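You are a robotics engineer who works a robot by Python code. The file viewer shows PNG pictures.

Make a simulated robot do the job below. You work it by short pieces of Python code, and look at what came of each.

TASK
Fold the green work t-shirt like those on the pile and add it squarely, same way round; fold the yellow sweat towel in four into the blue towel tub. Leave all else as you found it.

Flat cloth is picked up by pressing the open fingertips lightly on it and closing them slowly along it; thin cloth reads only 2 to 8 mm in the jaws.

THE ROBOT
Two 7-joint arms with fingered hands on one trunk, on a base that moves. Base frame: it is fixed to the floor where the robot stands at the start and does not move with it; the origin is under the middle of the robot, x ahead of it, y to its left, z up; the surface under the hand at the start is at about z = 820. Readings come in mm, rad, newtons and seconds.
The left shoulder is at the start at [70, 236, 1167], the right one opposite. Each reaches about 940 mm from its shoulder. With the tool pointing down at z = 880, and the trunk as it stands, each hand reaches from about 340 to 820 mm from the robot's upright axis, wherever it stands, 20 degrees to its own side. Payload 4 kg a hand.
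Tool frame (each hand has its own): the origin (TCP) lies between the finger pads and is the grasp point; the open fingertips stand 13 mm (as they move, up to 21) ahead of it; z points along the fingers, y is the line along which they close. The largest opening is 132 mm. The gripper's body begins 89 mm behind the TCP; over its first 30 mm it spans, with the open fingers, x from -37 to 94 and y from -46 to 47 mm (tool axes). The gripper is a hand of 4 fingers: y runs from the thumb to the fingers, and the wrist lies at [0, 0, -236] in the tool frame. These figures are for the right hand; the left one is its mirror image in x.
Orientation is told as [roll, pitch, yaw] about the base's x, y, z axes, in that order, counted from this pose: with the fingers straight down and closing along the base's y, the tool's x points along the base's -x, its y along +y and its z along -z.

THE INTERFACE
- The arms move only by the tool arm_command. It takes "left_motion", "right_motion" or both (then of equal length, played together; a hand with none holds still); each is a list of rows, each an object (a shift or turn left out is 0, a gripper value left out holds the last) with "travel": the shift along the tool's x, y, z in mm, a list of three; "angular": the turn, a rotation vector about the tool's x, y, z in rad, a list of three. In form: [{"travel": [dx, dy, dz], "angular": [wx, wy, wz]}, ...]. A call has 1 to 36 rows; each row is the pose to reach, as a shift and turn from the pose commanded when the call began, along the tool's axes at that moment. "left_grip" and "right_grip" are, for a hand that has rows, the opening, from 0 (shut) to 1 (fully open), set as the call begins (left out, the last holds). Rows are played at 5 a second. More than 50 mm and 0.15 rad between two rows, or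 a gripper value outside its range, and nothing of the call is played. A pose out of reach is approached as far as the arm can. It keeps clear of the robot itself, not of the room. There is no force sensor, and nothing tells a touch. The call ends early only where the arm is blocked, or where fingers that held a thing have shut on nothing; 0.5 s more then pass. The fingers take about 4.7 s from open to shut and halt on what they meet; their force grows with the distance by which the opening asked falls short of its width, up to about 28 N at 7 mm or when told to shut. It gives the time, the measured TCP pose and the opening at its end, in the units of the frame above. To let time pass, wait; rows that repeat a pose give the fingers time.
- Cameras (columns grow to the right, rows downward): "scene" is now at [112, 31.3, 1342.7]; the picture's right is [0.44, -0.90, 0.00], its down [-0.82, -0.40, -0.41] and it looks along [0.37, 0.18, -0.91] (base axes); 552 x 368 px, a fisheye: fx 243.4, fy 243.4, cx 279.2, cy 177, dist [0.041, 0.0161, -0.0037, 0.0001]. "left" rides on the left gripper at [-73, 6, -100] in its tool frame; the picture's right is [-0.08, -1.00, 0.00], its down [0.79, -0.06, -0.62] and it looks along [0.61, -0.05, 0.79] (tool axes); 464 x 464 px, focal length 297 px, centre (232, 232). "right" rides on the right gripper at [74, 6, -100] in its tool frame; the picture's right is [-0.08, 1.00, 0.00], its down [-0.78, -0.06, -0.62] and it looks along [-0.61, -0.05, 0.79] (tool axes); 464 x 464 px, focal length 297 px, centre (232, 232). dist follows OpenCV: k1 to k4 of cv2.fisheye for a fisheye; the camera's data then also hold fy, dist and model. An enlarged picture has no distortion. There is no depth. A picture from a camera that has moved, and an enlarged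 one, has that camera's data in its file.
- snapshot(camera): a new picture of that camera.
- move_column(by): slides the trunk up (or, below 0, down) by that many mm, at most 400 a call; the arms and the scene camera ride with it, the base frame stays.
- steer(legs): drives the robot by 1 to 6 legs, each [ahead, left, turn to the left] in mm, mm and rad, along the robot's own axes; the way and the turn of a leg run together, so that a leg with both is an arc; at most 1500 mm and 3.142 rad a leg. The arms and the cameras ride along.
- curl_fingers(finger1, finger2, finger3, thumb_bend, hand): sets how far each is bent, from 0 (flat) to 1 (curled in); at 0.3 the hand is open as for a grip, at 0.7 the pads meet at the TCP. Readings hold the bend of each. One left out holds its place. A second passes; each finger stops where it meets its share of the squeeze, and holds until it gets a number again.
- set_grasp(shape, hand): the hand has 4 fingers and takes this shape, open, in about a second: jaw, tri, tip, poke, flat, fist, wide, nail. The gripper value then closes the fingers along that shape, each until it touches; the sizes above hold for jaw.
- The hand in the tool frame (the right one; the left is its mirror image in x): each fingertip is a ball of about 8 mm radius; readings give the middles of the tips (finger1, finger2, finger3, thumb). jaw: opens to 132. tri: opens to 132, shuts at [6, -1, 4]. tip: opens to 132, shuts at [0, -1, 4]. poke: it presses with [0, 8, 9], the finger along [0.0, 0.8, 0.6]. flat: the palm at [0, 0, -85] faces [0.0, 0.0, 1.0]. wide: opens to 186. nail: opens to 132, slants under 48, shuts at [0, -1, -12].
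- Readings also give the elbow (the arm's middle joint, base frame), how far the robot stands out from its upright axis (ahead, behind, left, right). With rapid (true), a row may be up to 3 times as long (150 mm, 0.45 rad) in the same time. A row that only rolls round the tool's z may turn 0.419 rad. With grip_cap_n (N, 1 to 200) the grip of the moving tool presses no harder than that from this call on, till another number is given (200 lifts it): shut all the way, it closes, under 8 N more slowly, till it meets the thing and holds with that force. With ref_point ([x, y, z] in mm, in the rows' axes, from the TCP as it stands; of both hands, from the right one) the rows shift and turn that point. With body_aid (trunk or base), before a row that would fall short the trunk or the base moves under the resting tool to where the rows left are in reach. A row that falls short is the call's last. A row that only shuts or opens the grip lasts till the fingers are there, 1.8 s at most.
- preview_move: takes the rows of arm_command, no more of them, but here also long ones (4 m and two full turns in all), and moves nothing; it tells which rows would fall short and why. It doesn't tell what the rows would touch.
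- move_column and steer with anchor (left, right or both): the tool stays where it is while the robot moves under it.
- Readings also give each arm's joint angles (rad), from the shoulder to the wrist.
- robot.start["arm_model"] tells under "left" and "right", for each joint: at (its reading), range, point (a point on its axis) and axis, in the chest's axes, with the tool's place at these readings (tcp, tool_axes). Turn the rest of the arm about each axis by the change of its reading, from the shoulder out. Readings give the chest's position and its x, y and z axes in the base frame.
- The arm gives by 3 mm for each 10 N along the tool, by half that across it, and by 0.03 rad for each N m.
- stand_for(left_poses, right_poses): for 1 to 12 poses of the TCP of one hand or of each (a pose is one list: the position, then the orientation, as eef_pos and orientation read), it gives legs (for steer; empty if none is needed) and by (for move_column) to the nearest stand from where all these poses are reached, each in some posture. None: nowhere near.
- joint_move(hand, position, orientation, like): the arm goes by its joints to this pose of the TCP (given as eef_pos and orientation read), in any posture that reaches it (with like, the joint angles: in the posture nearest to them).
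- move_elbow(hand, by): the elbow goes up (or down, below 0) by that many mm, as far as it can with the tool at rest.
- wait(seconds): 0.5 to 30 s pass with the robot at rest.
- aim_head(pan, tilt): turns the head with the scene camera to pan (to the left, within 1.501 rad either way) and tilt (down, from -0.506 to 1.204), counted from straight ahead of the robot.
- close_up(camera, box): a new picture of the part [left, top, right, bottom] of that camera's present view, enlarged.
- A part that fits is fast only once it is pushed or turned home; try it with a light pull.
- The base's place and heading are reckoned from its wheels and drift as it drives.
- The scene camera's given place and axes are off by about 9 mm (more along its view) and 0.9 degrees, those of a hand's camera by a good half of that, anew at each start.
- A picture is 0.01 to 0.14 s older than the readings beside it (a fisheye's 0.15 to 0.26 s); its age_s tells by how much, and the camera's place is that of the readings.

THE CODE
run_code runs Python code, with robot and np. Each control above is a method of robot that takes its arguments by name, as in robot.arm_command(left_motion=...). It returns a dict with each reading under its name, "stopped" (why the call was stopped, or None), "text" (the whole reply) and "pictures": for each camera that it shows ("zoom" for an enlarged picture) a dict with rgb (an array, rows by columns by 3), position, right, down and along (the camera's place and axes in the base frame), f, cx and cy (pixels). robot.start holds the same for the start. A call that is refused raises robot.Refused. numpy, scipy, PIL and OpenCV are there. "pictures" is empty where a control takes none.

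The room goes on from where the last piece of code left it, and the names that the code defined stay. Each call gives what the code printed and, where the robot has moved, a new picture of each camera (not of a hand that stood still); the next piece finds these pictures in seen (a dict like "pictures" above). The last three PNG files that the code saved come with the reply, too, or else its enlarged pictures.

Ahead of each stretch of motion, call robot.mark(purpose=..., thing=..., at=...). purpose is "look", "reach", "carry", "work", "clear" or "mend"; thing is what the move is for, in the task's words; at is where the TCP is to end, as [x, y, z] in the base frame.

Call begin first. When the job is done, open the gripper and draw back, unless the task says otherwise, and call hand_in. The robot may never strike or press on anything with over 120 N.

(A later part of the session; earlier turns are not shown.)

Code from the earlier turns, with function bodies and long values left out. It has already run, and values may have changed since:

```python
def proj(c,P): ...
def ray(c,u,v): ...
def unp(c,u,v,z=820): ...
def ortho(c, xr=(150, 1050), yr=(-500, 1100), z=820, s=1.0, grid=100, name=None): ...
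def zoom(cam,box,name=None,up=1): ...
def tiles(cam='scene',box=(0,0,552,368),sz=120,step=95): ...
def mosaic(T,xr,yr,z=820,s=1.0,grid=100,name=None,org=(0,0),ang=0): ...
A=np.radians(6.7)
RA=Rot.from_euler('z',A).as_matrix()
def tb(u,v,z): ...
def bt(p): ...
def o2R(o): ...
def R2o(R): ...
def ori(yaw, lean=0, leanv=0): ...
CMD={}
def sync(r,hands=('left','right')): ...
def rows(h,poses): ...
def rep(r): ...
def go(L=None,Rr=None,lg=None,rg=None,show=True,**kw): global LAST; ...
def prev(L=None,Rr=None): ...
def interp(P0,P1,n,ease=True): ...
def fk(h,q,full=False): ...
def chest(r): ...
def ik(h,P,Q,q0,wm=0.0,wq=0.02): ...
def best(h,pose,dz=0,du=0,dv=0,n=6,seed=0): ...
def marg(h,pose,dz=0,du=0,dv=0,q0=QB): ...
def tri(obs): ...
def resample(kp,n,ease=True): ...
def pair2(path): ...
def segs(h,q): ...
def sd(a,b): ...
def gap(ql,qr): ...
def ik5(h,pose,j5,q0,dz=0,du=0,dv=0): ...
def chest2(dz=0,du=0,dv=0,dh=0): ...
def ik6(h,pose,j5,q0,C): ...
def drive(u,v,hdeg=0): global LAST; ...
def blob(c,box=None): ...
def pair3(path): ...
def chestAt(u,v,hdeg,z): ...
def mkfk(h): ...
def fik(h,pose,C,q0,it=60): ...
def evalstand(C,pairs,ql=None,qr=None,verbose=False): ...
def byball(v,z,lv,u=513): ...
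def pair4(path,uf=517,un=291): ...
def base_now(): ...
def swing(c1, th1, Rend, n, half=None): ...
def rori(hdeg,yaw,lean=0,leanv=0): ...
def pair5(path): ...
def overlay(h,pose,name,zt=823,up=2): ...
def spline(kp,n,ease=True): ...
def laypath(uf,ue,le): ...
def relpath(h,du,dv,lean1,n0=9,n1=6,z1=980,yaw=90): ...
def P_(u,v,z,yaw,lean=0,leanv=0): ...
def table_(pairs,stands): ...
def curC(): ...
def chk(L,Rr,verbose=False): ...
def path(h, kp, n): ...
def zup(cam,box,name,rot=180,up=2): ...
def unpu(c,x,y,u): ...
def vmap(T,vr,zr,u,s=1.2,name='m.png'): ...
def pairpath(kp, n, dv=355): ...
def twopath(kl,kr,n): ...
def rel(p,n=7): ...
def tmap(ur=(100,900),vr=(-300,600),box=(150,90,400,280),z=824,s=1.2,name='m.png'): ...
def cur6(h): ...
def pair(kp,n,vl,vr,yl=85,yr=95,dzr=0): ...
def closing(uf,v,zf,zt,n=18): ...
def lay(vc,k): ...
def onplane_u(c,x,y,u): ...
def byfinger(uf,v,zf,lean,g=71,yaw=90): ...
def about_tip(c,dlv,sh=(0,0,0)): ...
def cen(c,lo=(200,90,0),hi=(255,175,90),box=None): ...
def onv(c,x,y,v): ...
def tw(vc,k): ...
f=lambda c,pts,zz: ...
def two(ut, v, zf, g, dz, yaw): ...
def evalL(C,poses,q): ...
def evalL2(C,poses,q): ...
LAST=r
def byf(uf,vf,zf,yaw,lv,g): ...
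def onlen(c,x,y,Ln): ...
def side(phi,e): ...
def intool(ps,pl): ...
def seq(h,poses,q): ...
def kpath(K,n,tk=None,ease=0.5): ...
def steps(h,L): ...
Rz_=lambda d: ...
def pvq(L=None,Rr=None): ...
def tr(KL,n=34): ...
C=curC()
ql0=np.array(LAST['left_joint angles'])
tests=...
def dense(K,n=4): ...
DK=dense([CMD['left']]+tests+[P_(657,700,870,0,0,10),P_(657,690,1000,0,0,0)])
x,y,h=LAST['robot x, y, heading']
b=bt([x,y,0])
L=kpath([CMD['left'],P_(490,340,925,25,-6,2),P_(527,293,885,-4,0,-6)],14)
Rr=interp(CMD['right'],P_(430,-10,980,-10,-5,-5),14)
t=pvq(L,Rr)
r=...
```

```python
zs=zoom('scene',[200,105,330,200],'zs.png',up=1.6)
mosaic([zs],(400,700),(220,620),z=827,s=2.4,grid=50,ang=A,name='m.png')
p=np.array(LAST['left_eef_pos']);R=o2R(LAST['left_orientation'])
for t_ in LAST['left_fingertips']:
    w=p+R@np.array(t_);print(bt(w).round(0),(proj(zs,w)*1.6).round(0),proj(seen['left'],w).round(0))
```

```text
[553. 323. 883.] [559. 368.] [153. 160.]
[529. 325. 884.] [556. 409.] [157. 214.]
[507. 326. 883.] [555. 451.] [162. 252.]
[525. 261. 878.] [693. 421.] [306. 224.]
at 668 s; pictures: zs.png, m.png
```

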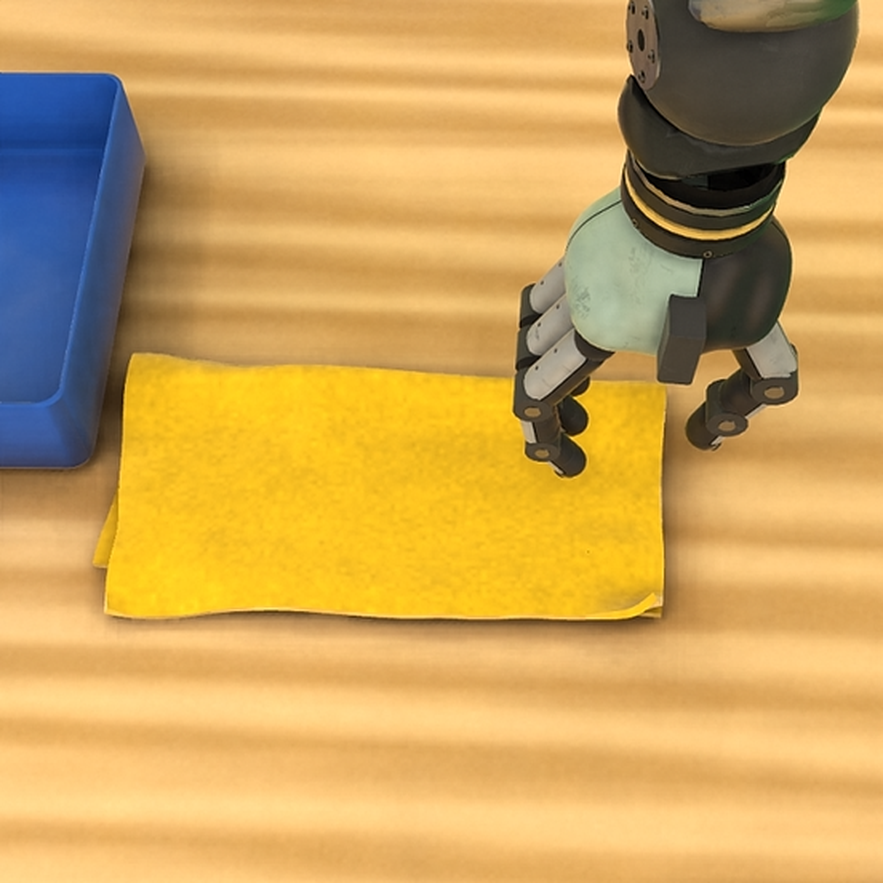

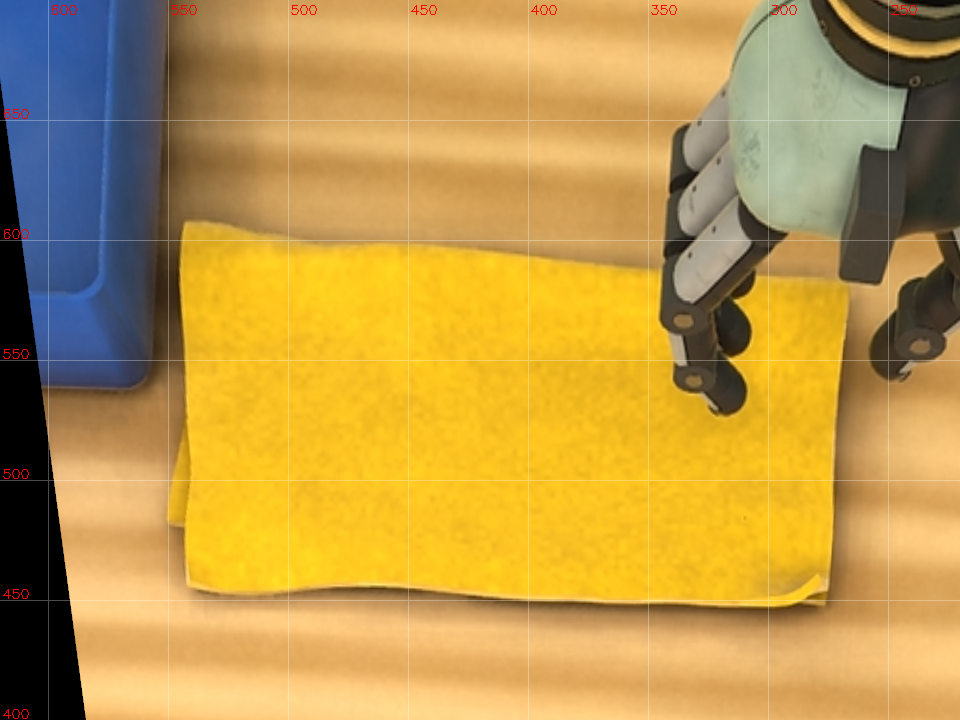

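```python
robot.mark(purpose='reach',thing='yellow sweat towel (right end, for the second fold)',at=tb(519,307,834).tolist())
L=kpath([CMD['left'],P_(519,286.5,850,-4,0,-6),P_(518,285.7,834,-4,0,-6)],7,[0,0.6,1])
r=go(L)
zoom('left',[100,100,380,330],'zl0.png',up=1.5)
L=[P_(518+0.07*s,285.7+s,834,-4,0,-6) for s in [0.8,3.2,5.9,8.6,11.3,14,16.7,19.2,21,21.5,21.5]]
r=go(L,lg=0)
zoom('left',[100,100,380,330],'zl.png',up=1.8)
zs=zoom('scene',[255,120,325,190],'zs.png',up=1.5)
```

```text
t 670.0 stopped None
left uvz [518.4 285.1 837.3] err [ 0.4 -0.6  3.3] rot [-0.004 -0.005  0.002] w 45.4 bend [0.56, 0.56, 0.56, 0.56]
   tips [[-23.5, 31.7, 5.8], [0.4, 31.9, 4.8], [23.1, 31.4, 5.9], [-0.4, -32.0, 3.3]] j [1.484, -0.178, -2.08, 1.07, -1.187, 0.12, -1.892]
right uvz [430.   -9.5 980.4] err [0.  0.5 0.4] rot [ 0.003 -0.003 -0.   ] w 31.6 bend [0.61, 0.6, 0.61, 0.61]
   tips [[22.7, 24.2, 5.1], [-0.6, 23.5, 4.8], [-22.7, 24.1, 5.0], [0.4, -25.0, 4.0]] j [1.927, 1.223, -2.089, 2.091, -1.225, 0.007, 0.99]
t 674.7 stopped None
left uvz [519.7 304.7 836.9] err [ 0.2 -2.5  2.9] rot [-0.004 -0.002 -0.   ] w 0.0 bend [0.73, 0.67, 0.76, 0.71]
   tips [[-23.2, 1.2, 3.6], [-0.2, 13.0, 4.7], [23.0, -5.2, 1.6], [0.4, -7.7, 3.5]] j [1.494, -0.12, -2.079, 1.134, -1.18, 0.105, -1.894]
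right uvz [429.5  -9.5 980.6] err [-0.5  0.5  0.6] rot [ 0.004 -0.003 -0.   ] w 31.6 bend [0.61, 0.6, 0.61, 0.61]
   tips [[22.7, 24.2, 5.1], [-0.6, 23.5, 4.8], [-22.7, 24.1, 5.0], [0.4, -25.0, 4.0]] j [1.929, 1.223, -2.087, 2.094, -1.227, 0.007, 0.99]
at 675 s; pictures: scene, left, zl0.png, zl.png, zs.png
```

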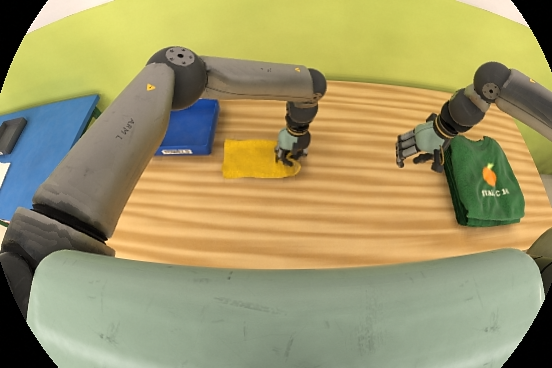

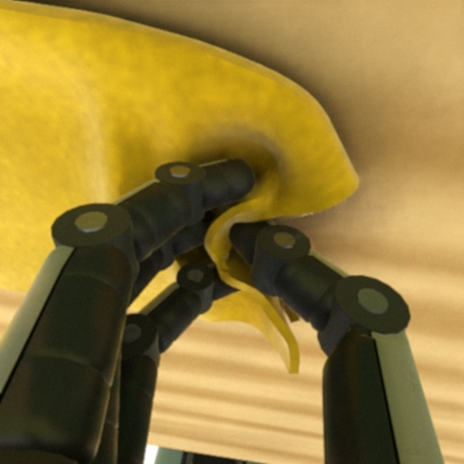

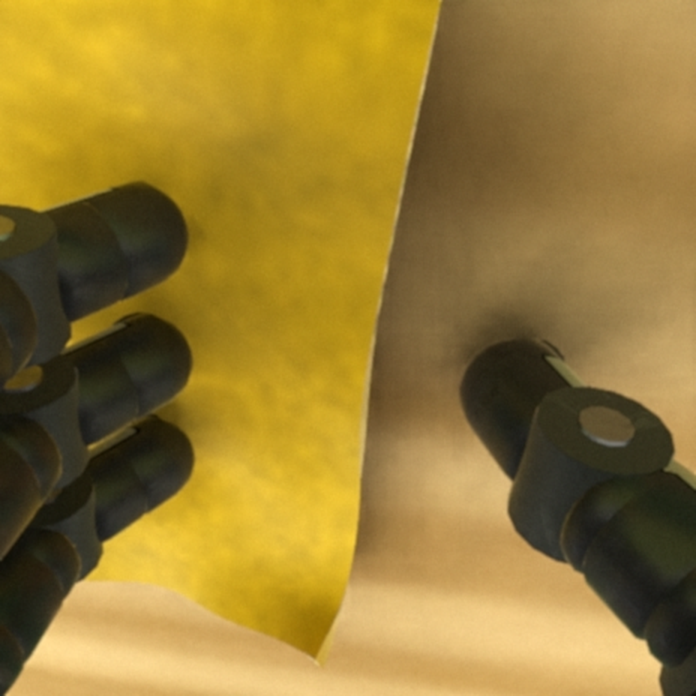

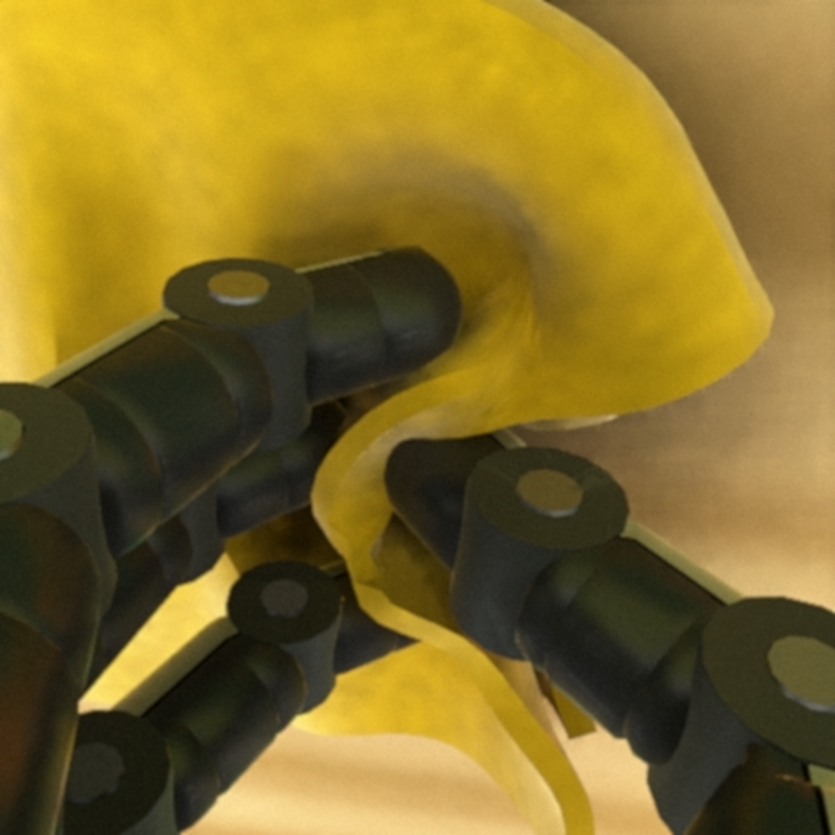

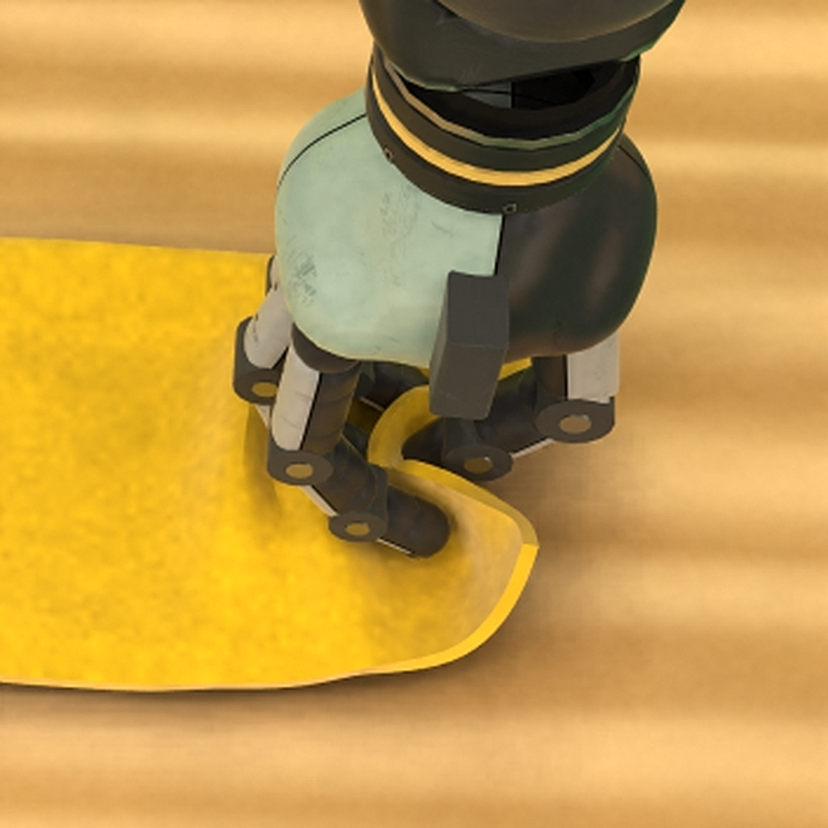

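```python
L=kpath([CMD['left'],P_(519,296,852,-4,0,-3),P_(516,258,870,-4,0,3),P_(515,240,895,-4,0,9)],10)
t=pvq(L);print(t)
if 'every row' in t:
    robot.mark(purpose='work',thing='yellow sweat towel (second fold)',at=L[-1][0].tolist())
    r=go(L)
    zoom('left',[100,80,400,350],'zl.png',up=1.8)
    zs=zoom('scene',[225,115,345,200],'zs.png',up=1.7)
    mosaic([zs],(400,700),(150,550),z=827,s=2.4,grid=50,ang=A,name='m.png')
```

```text
every row is in reach
t 677.1 stopped None
left uvz [515.4 240.6 895.7] err [0.4 0.6 0.7] rot [-0.004  0.001  0.001] w 0.0 bend [0.74, 0.66, 0.77, 0.72]
   tips [[-23.5, -0.9, 2.7], [-0.1, 13.7, 5.8], [23.3, -6.5, 0.2], [-0.5, -4.9, 2.6]] j [1.546, 0.0, -1.915, 1.314, -1.072, 0.093, -1.848]
right uvz [429.9  -9.4 980.6] err [-0.1  0.6  0.6] rot [ 0.003 -0.003 -0.   ] w 31.6 bend [0.61, 0.6, 0.61, 0.61]
   tips [[22.7, 24.2, 5.1], [-0.6, 23.5, 4.8], [-22.7, 24.1, 5.0], [0.4, -25.0, 4.0]] j [1.929, 1.227, -2.087, 2.094, -1.229, 0.007, 0.988]
at 677 s; pictures: scene, left, zl.png, zs.png, m.png
```

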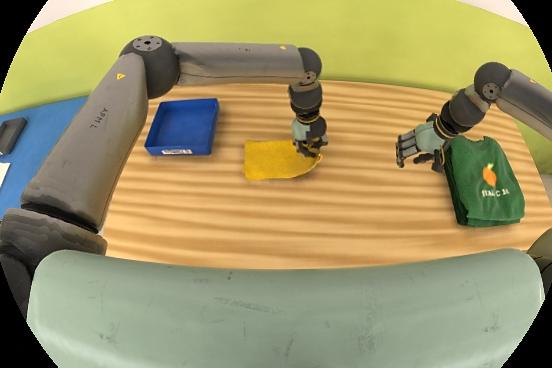

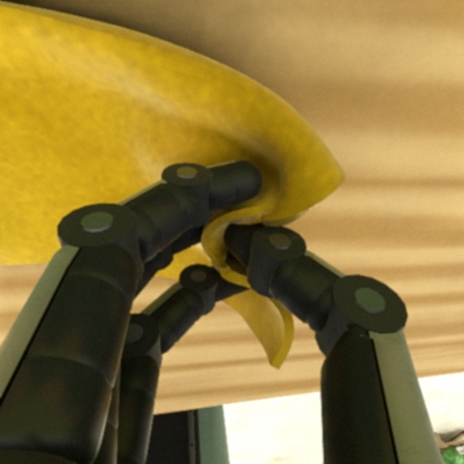

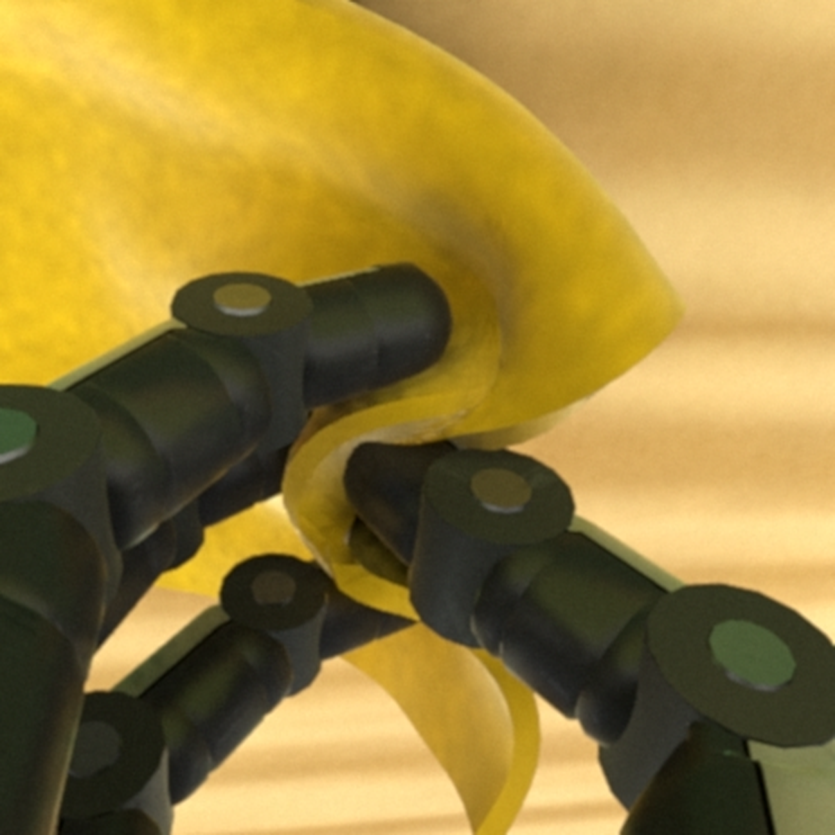

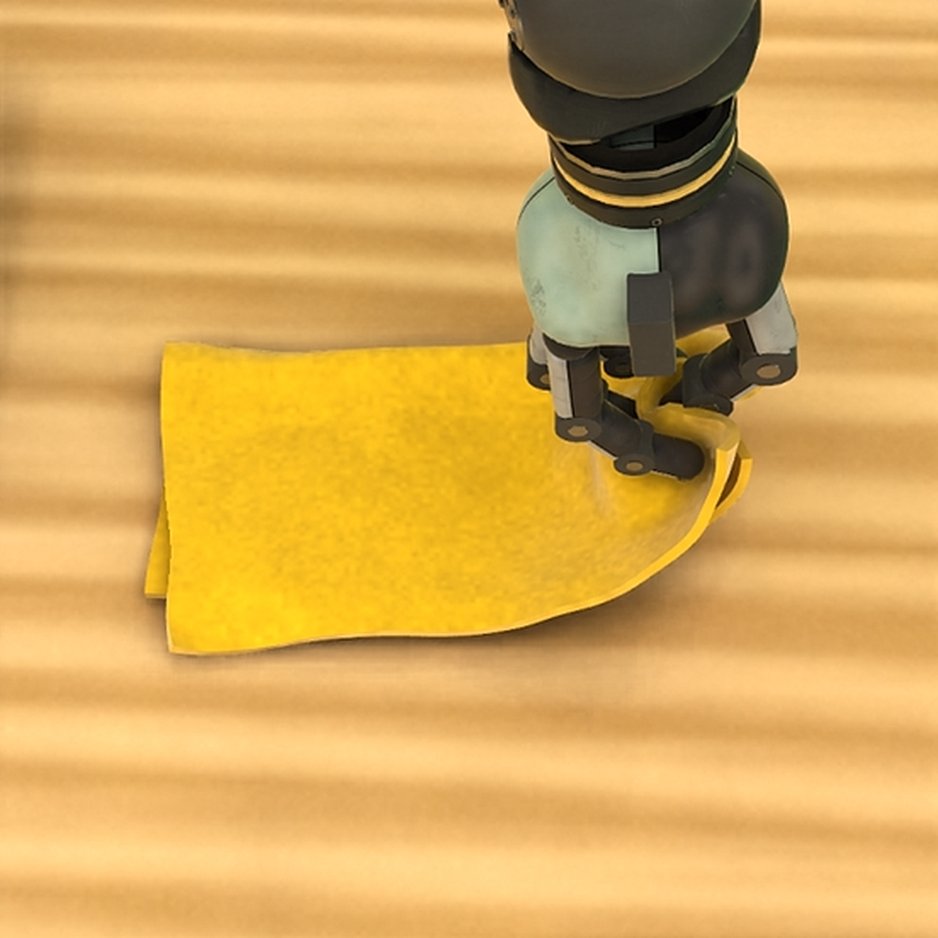

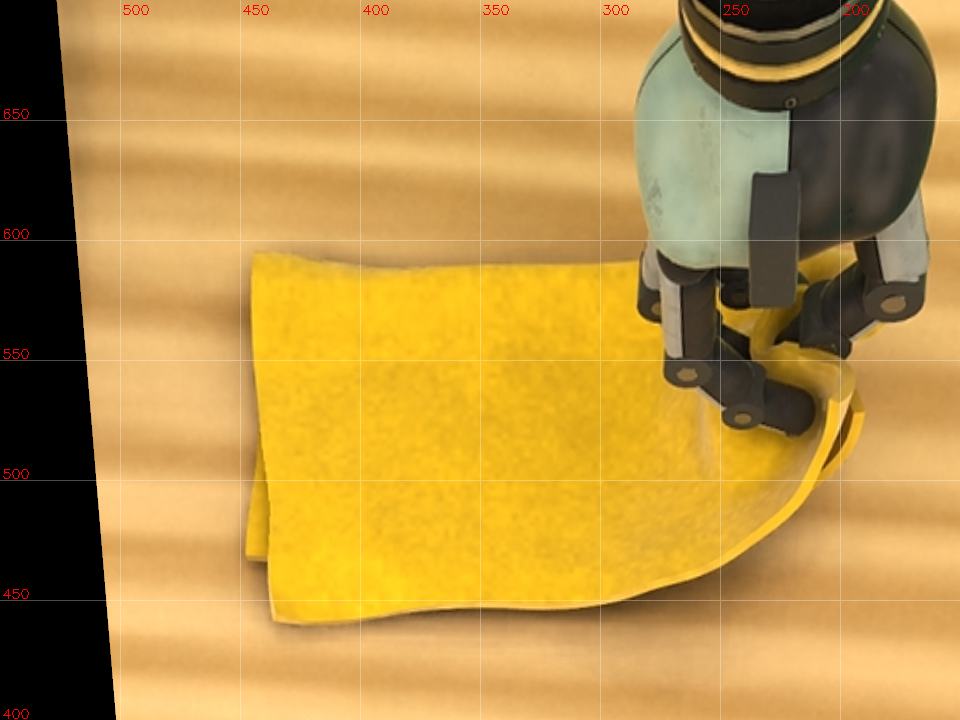

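```python
L=kpath([CMD['left'],P_(518,272,940,-3,0,17),P_(521,325,945,-2,0,27),P_(523,385,900,-1,0,38)],17)
t=pvq(L);print(t,steps('left',L))
if 'every row' in t:
    robot.mark(purpose='work',thing='yellow sweat towel (second fold)',at=L[-1][0].tolist())
    r=go(L)
    zs=zoom('scene',[225,115,325,200],'zs.png',up=1.7)
    mosaic([zs],(400,700),(200,600),z=827,s=2.4,grid=50,ang=A,name='m.png')
```

```text
every row is in reach (np.float64(13.8), 0.04)
t 681.0 stopped None
left uvz [523.5 386.3 899.6] err [ 0.5  1.3 -0.4] rot [-0.002 -0.    -0.002] w 0.0 bend [0.75, 0.66, 0.77, 0.72]
   tips [[-22.3, -1.7, 2.0], [0.0, 13.9, 4.8], [23.2, -6.8, -0.4], [-0.5, -4.9, 2.6]] j [1.381, 0.719, -1.824, 1.663, -0.663, 0.216, -2.197]
right uvz [430.1  -9.2 980.6] err [0.1 0.8 0.6] rot [ 0.003 -0.003 -0.   ] w 31.6 bend [0.61, 0.6, 0.61, 0.61]
   tips [[22.7, 24.2, 5.1], [-0.6, 23.5, 4.8], [-22.7, 24.1, 5.0], [0.4, -25.0, 4.0]] j [1.929, 1.229, -2.089, 2.093, -1.227, 0.007, 0.984]
at 681 s; pictures: scene, left, zs.png, m.png
```

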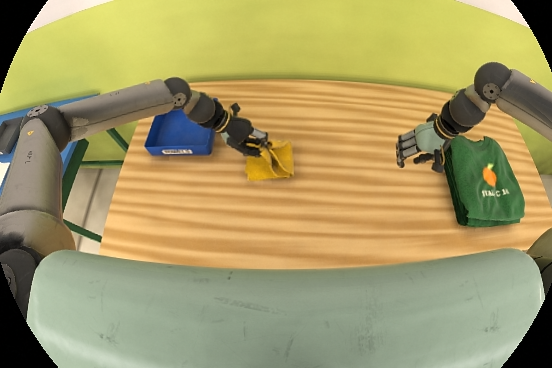

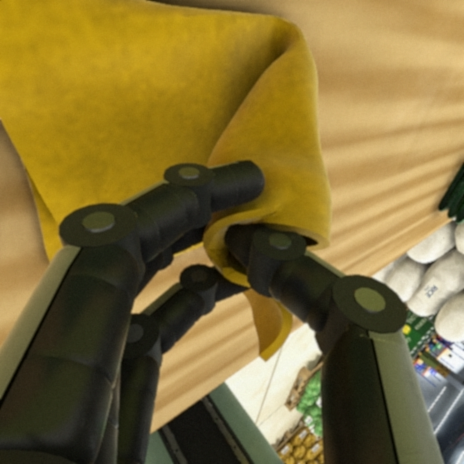

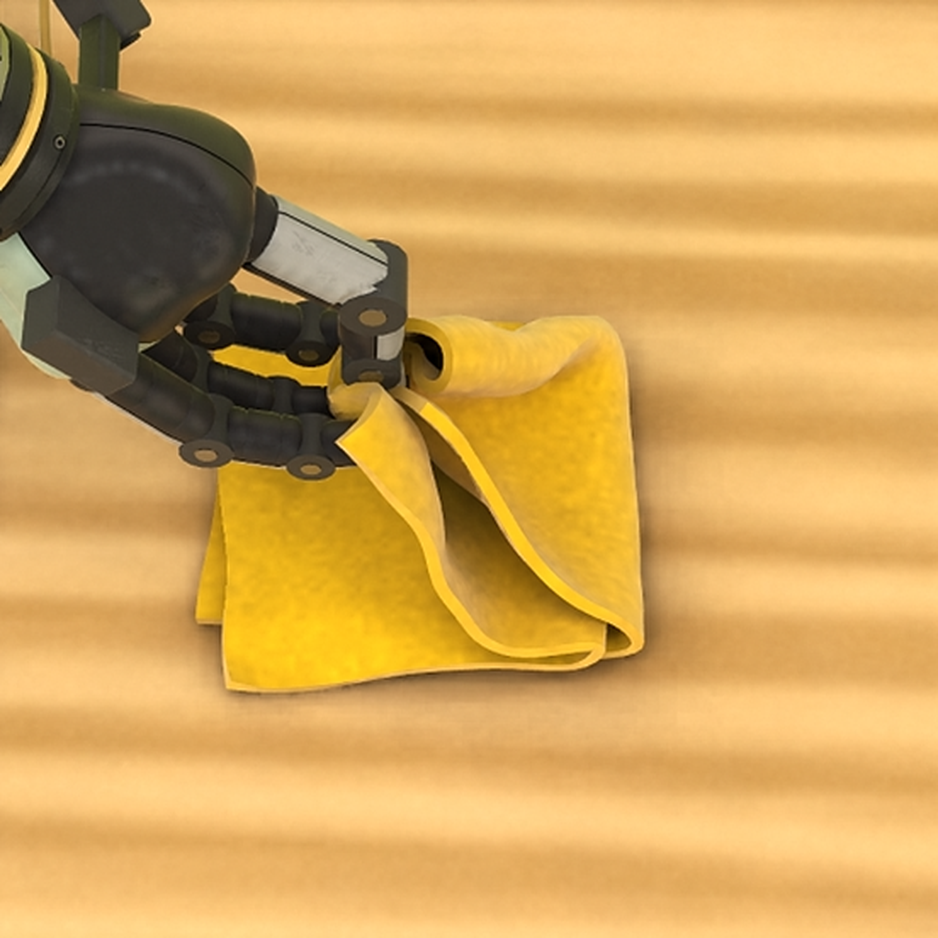

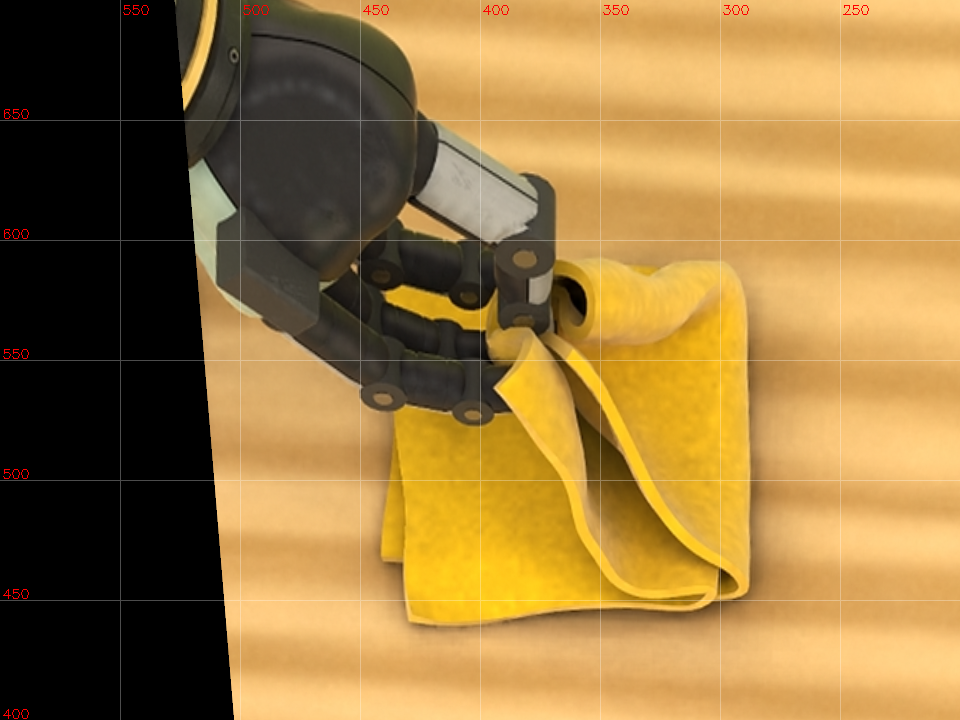

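```python
robot.mark(purpose='work',thing='yellow sweat towel (second fold)',at=CMD['left'][0].tolist())
r=robot.curl_fingers(finger1=0.6,finger3=0.6,finger2=0.8,thumb_bend=0.8,hand='left');LAST=r;rep(r)
zs=zoom('scene',[225,115,325,200],'zs.png',up=1.7)
zl=zoom('left',[80,0,400,380],'zl.png',up=1.8)
```

```text
t 682.3 stopped None
left uvz [523.6 385.8 900. ] err [0.6 0.8 0. ] rot [-0.003  0.001 -0.002] w 21.4 bend [0.6, 0.66, 0.61, 0.72]
   tips [[-23.3, 24.1, 5.4], [0.0, 13.9, 4.8], [23.9, 23.7, 5.4], [0.0, -3.8, 0.0]] j [1.381, 0.717, -1.824, 1.663, -0.661, 0.216, -2.197]
right uvz [430.   -9.2 980.6] err [-0.   0.8  0.6] rot [ 0.003 -0.003 -0.   ] w 31.6 bend [0.61, 0.6, 0.61, 0.61]
   tips [[22.7, 24.2, 5.1], [-0.6, 23.5, 4.8], [-22.7, 24.1, 5.0], [0.4, -25.0, 4.0]] j [1.929, 1.229, -2.089, 2.093, -1.227, 0.007, 0.984]
at 683 s; pictures: scene, left, zs.png, zl.png
```

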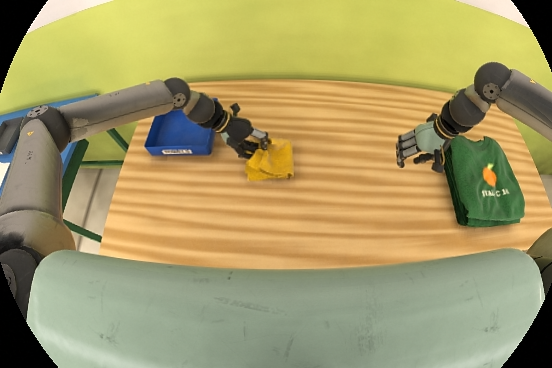

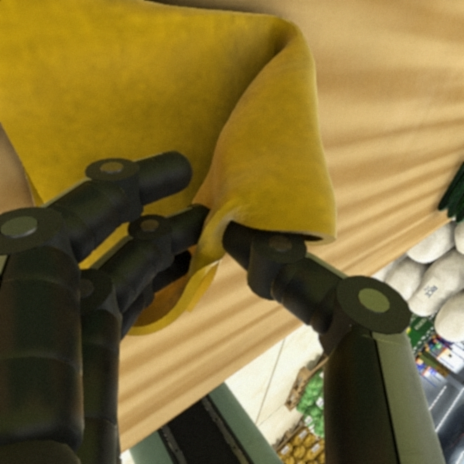

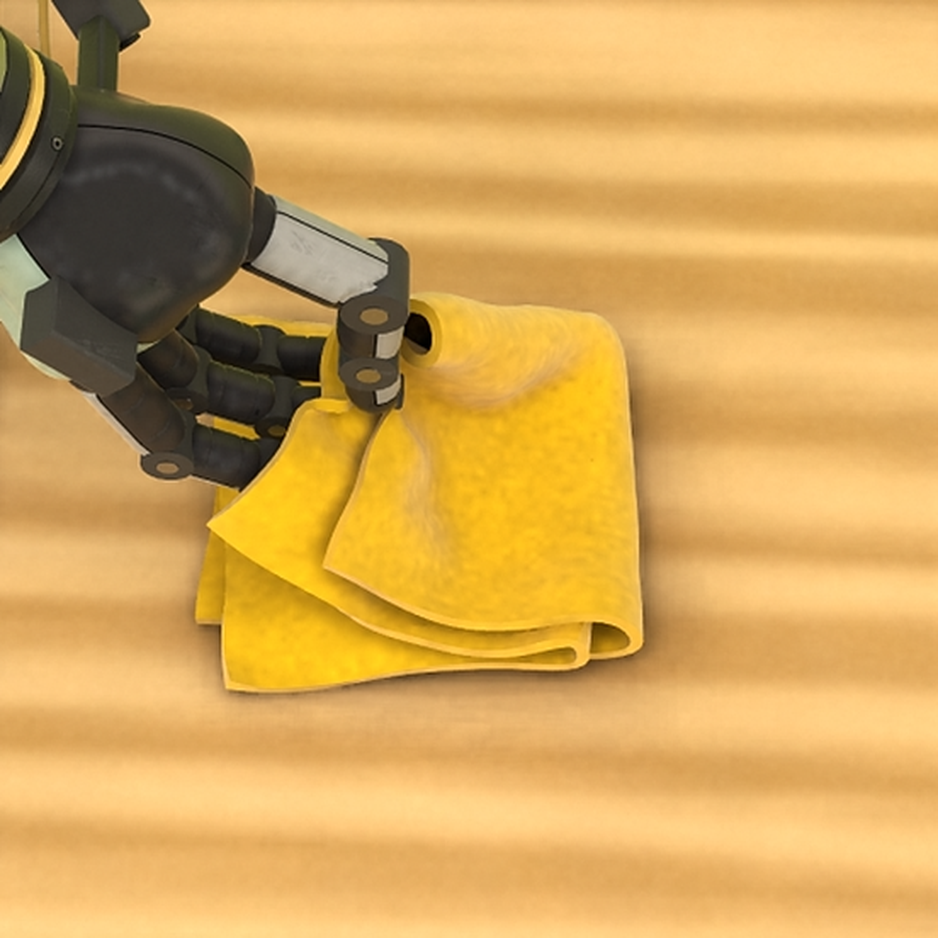

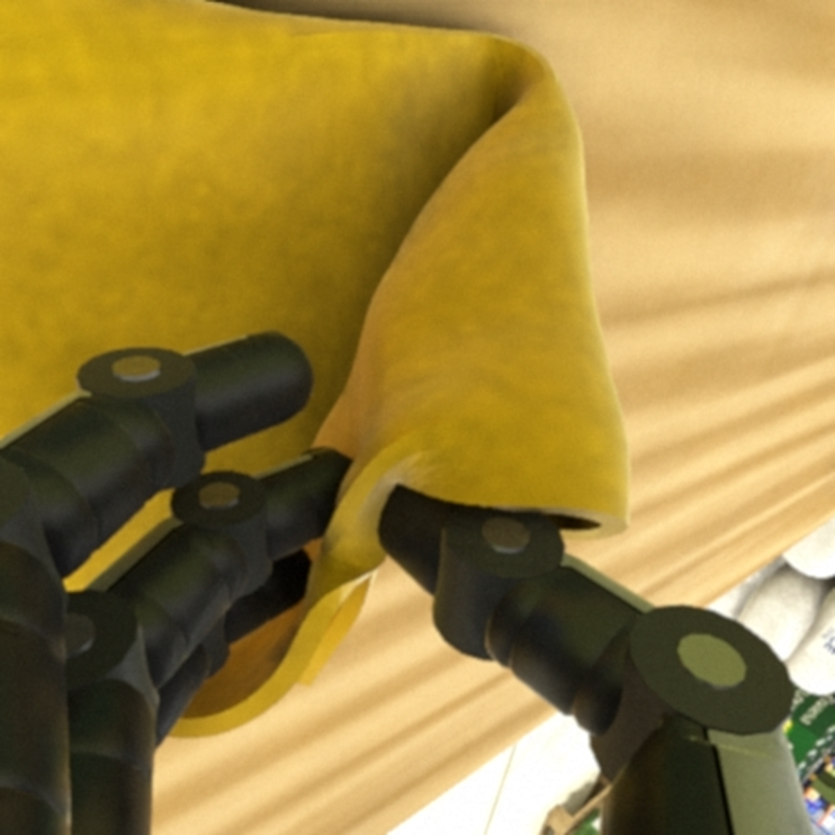

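```python
L=interp(CMD['left'],(tb(524,410,874),ori(0,0,45)@Rz_(-32)),9)
t=pvq(L);print(t,steps('left',L))
if 'every row' in t:
    robot.mark(purpose='work',thing='yellow sweat towel (second fold)',at=L[-1][0].tolist())
    r=go(L)
    zs=zoom('scene',[225,115,325,200],'zs.png',up=1.7)
    mosaic([zs],(400,700),(200,600),z=827,s=2.4,grid=50,ang=A,name='m.png')
```

```text
every row is in reach (np.float64(5.0), 0.082)
t 684.8 stopped None
left uvz [523.4 410.5 874.1] err [-0.6  0.5  0.1] rot [-0.002  0.001 -0.003] w 21.8 bend [0.6, 0.66, 0.6, 0.72]
   tips [[-23.1, 25.6, 5.3], [0.0, 13.9, 4.8], [23.5, 24.7, 5.2], [0.1, -2.4, 0.7]] j [1.211, 0.791, -1.71, 1.578, -0.623, 0.319, -1.792]
right uvz [430.   -9.1 980.6] err [-0.   0.9  0.6] rot [ 0.003 -0.003 -0.   ] w 31.6 bend [0.61, 0.6, 0.61, 0.61]
   tips [[22.7, 24.2, 5.1], [-0.6, 23.5, 4.8], [-22.7, 24.1, 5.0], [0.4, -25.0, 4.0]] j [1.929, 1.227, -2.089, 2.093, -1.227, 0.009, 0.984]
at 685 s; pictures: scene, left, zs.png, m.png
```

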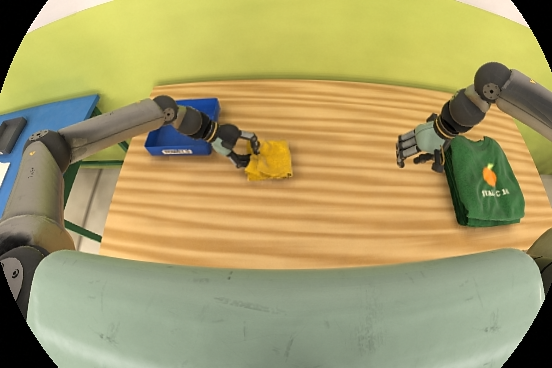

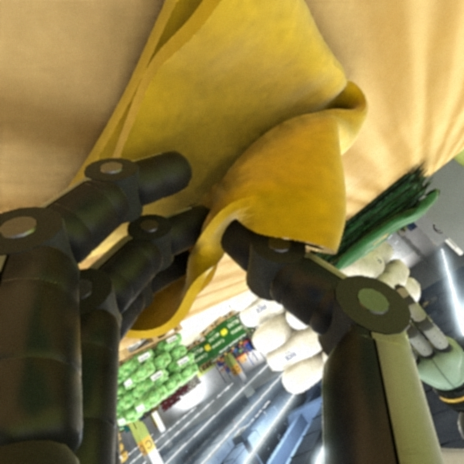

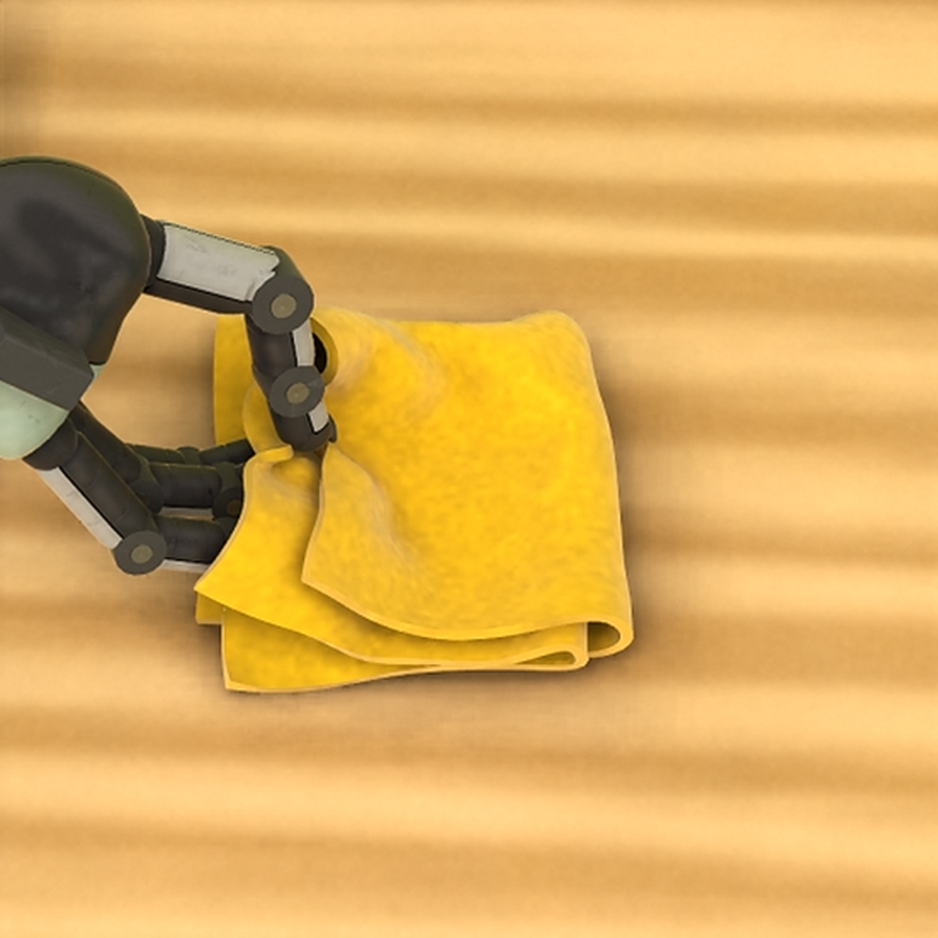

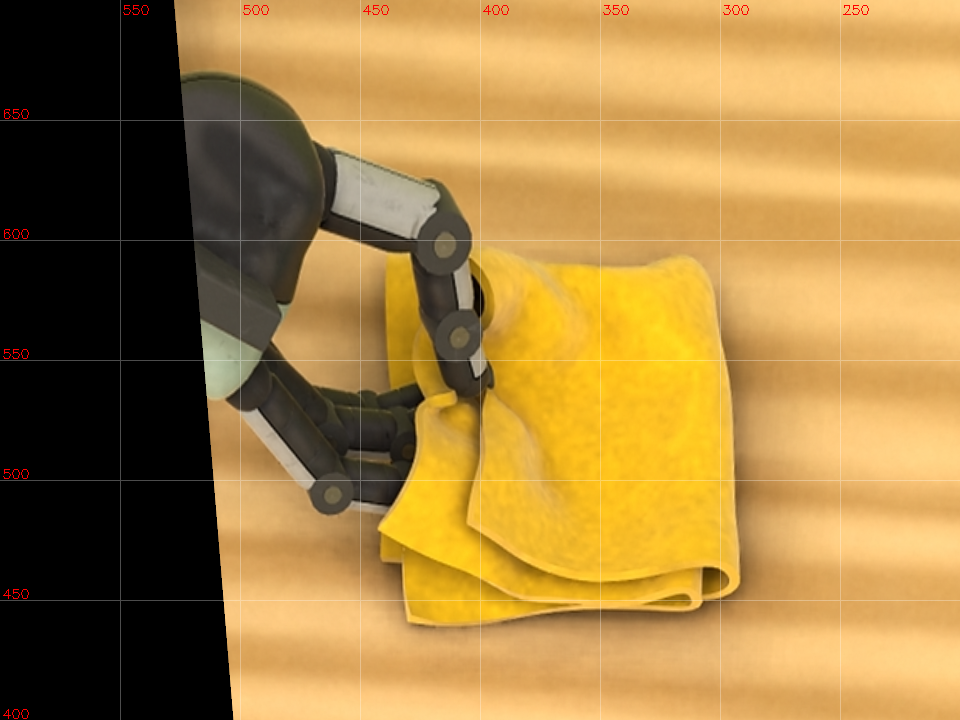

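```python
zs=zoom('scene',[240,135,280,175],'zs.png',up=1.7)
zl=zoom('left',[150,60,390,330],'zl.png',up=2)
zr=robot.snapshot(camera='right')['pictures']['right']
print(bt(zr['position']),proj(zr,tb(524,410,874)))
```

```text
[3.49600683e+02 1.12599645e-01 1.07520000e+03] [763.99839356  86.79118849]
at 685 s; pictures: zs.png, zl.png
```

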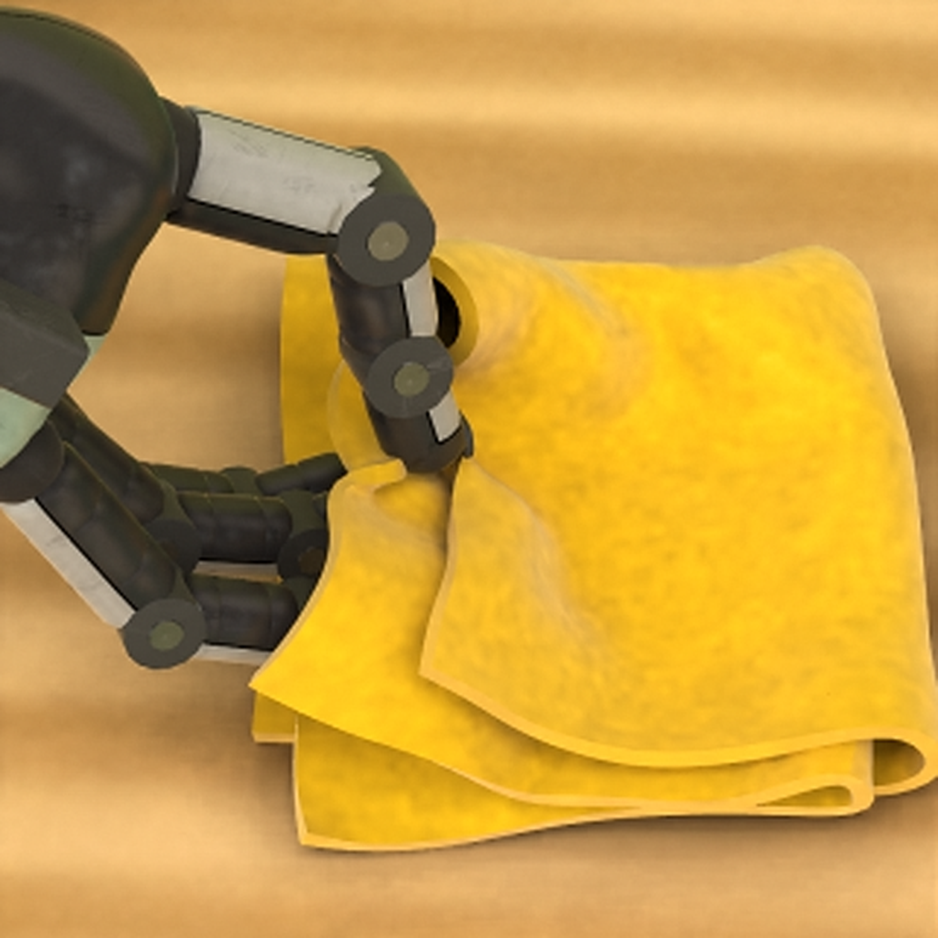

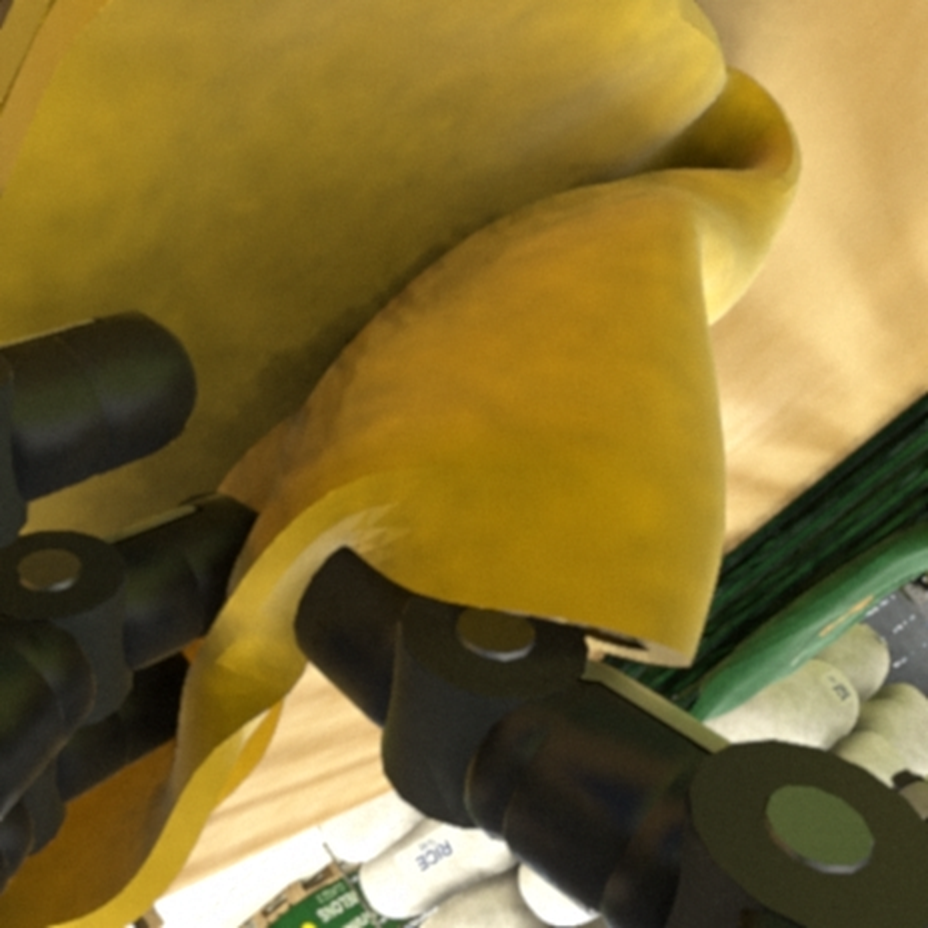

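```python
robot.mark(purpose='clear',thing='yellow sweat towel (second fold)',at=tb(520,470,905).tolist())
r=robot.curl_fingers(finger2=0.59,thumb_bend=0.68,hand='left');LAST=r
L=kpath([CMD['left'],(tb(528,432,868),ori(0,0,45)@Rz_(-32)),(tb(526,458,876),ori(0,0,42)@Rz_(-26)),(tb(515,468,915),ori(0,0,28)@Rz_(-8))],12)
t=pvq(L);print(t,steps('left',L))
print([bt(p+R@np.array([-73,6,-100])).round(0).tolist() for p,R in L[::3]])
if 'every row' in t:
    r=go(L)
    zs=zoom('scene',[225,115,325,200],'zs.png',up=1.7)
    mosaic([zs],(400,700),(200,600),z=830,s=2.4,grid=50,ang=A,name='m.png')
```

```text
every row is in reach (np.float64(11.1), 0.106)
[[584.0, 515.0, 912.0], [586.0, 531.0, 908.0], [588.0, 552.0, 919.0], [590.0, 541.0, 966.0]]
t 688.8 stopped None
left uvz [514.8 469.2 915.5] err [-0.2  1.2  0.5] rot [-0.004 -0.003 -0.001] w 28.7 bend [0.6, 0.59, 0.6, 0.68]
   tips [[-23.1, 25.6, 5.3], [-0.5, 25.9, 5.2], [23.5, 24.7, 5.2], [0.3, -12.1, 3.1]] j [1.496, 0.84, -1.848, 1.758, -0.852, 0.182, -2.059]
right uvz [429.9  -9.1 980.7] err [-0.1  0.9  0.7] rot [ 0.003 -0.003 -0.   ] w 31.6 bend [0.61, 0.6, 0.61, 0.61]
   tips [[22.7, 24.2, 5.1], [-0.6, 23.5, 4.8], [-22.7, 24.1, 5.0], [0.4, -25.0, 4.0]] j [1.934, 1.229, -2.086, 2.094, -1.234, 0.012, 0.986]
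at 689 s; pictures: scene, left, zs.png, m.png
```

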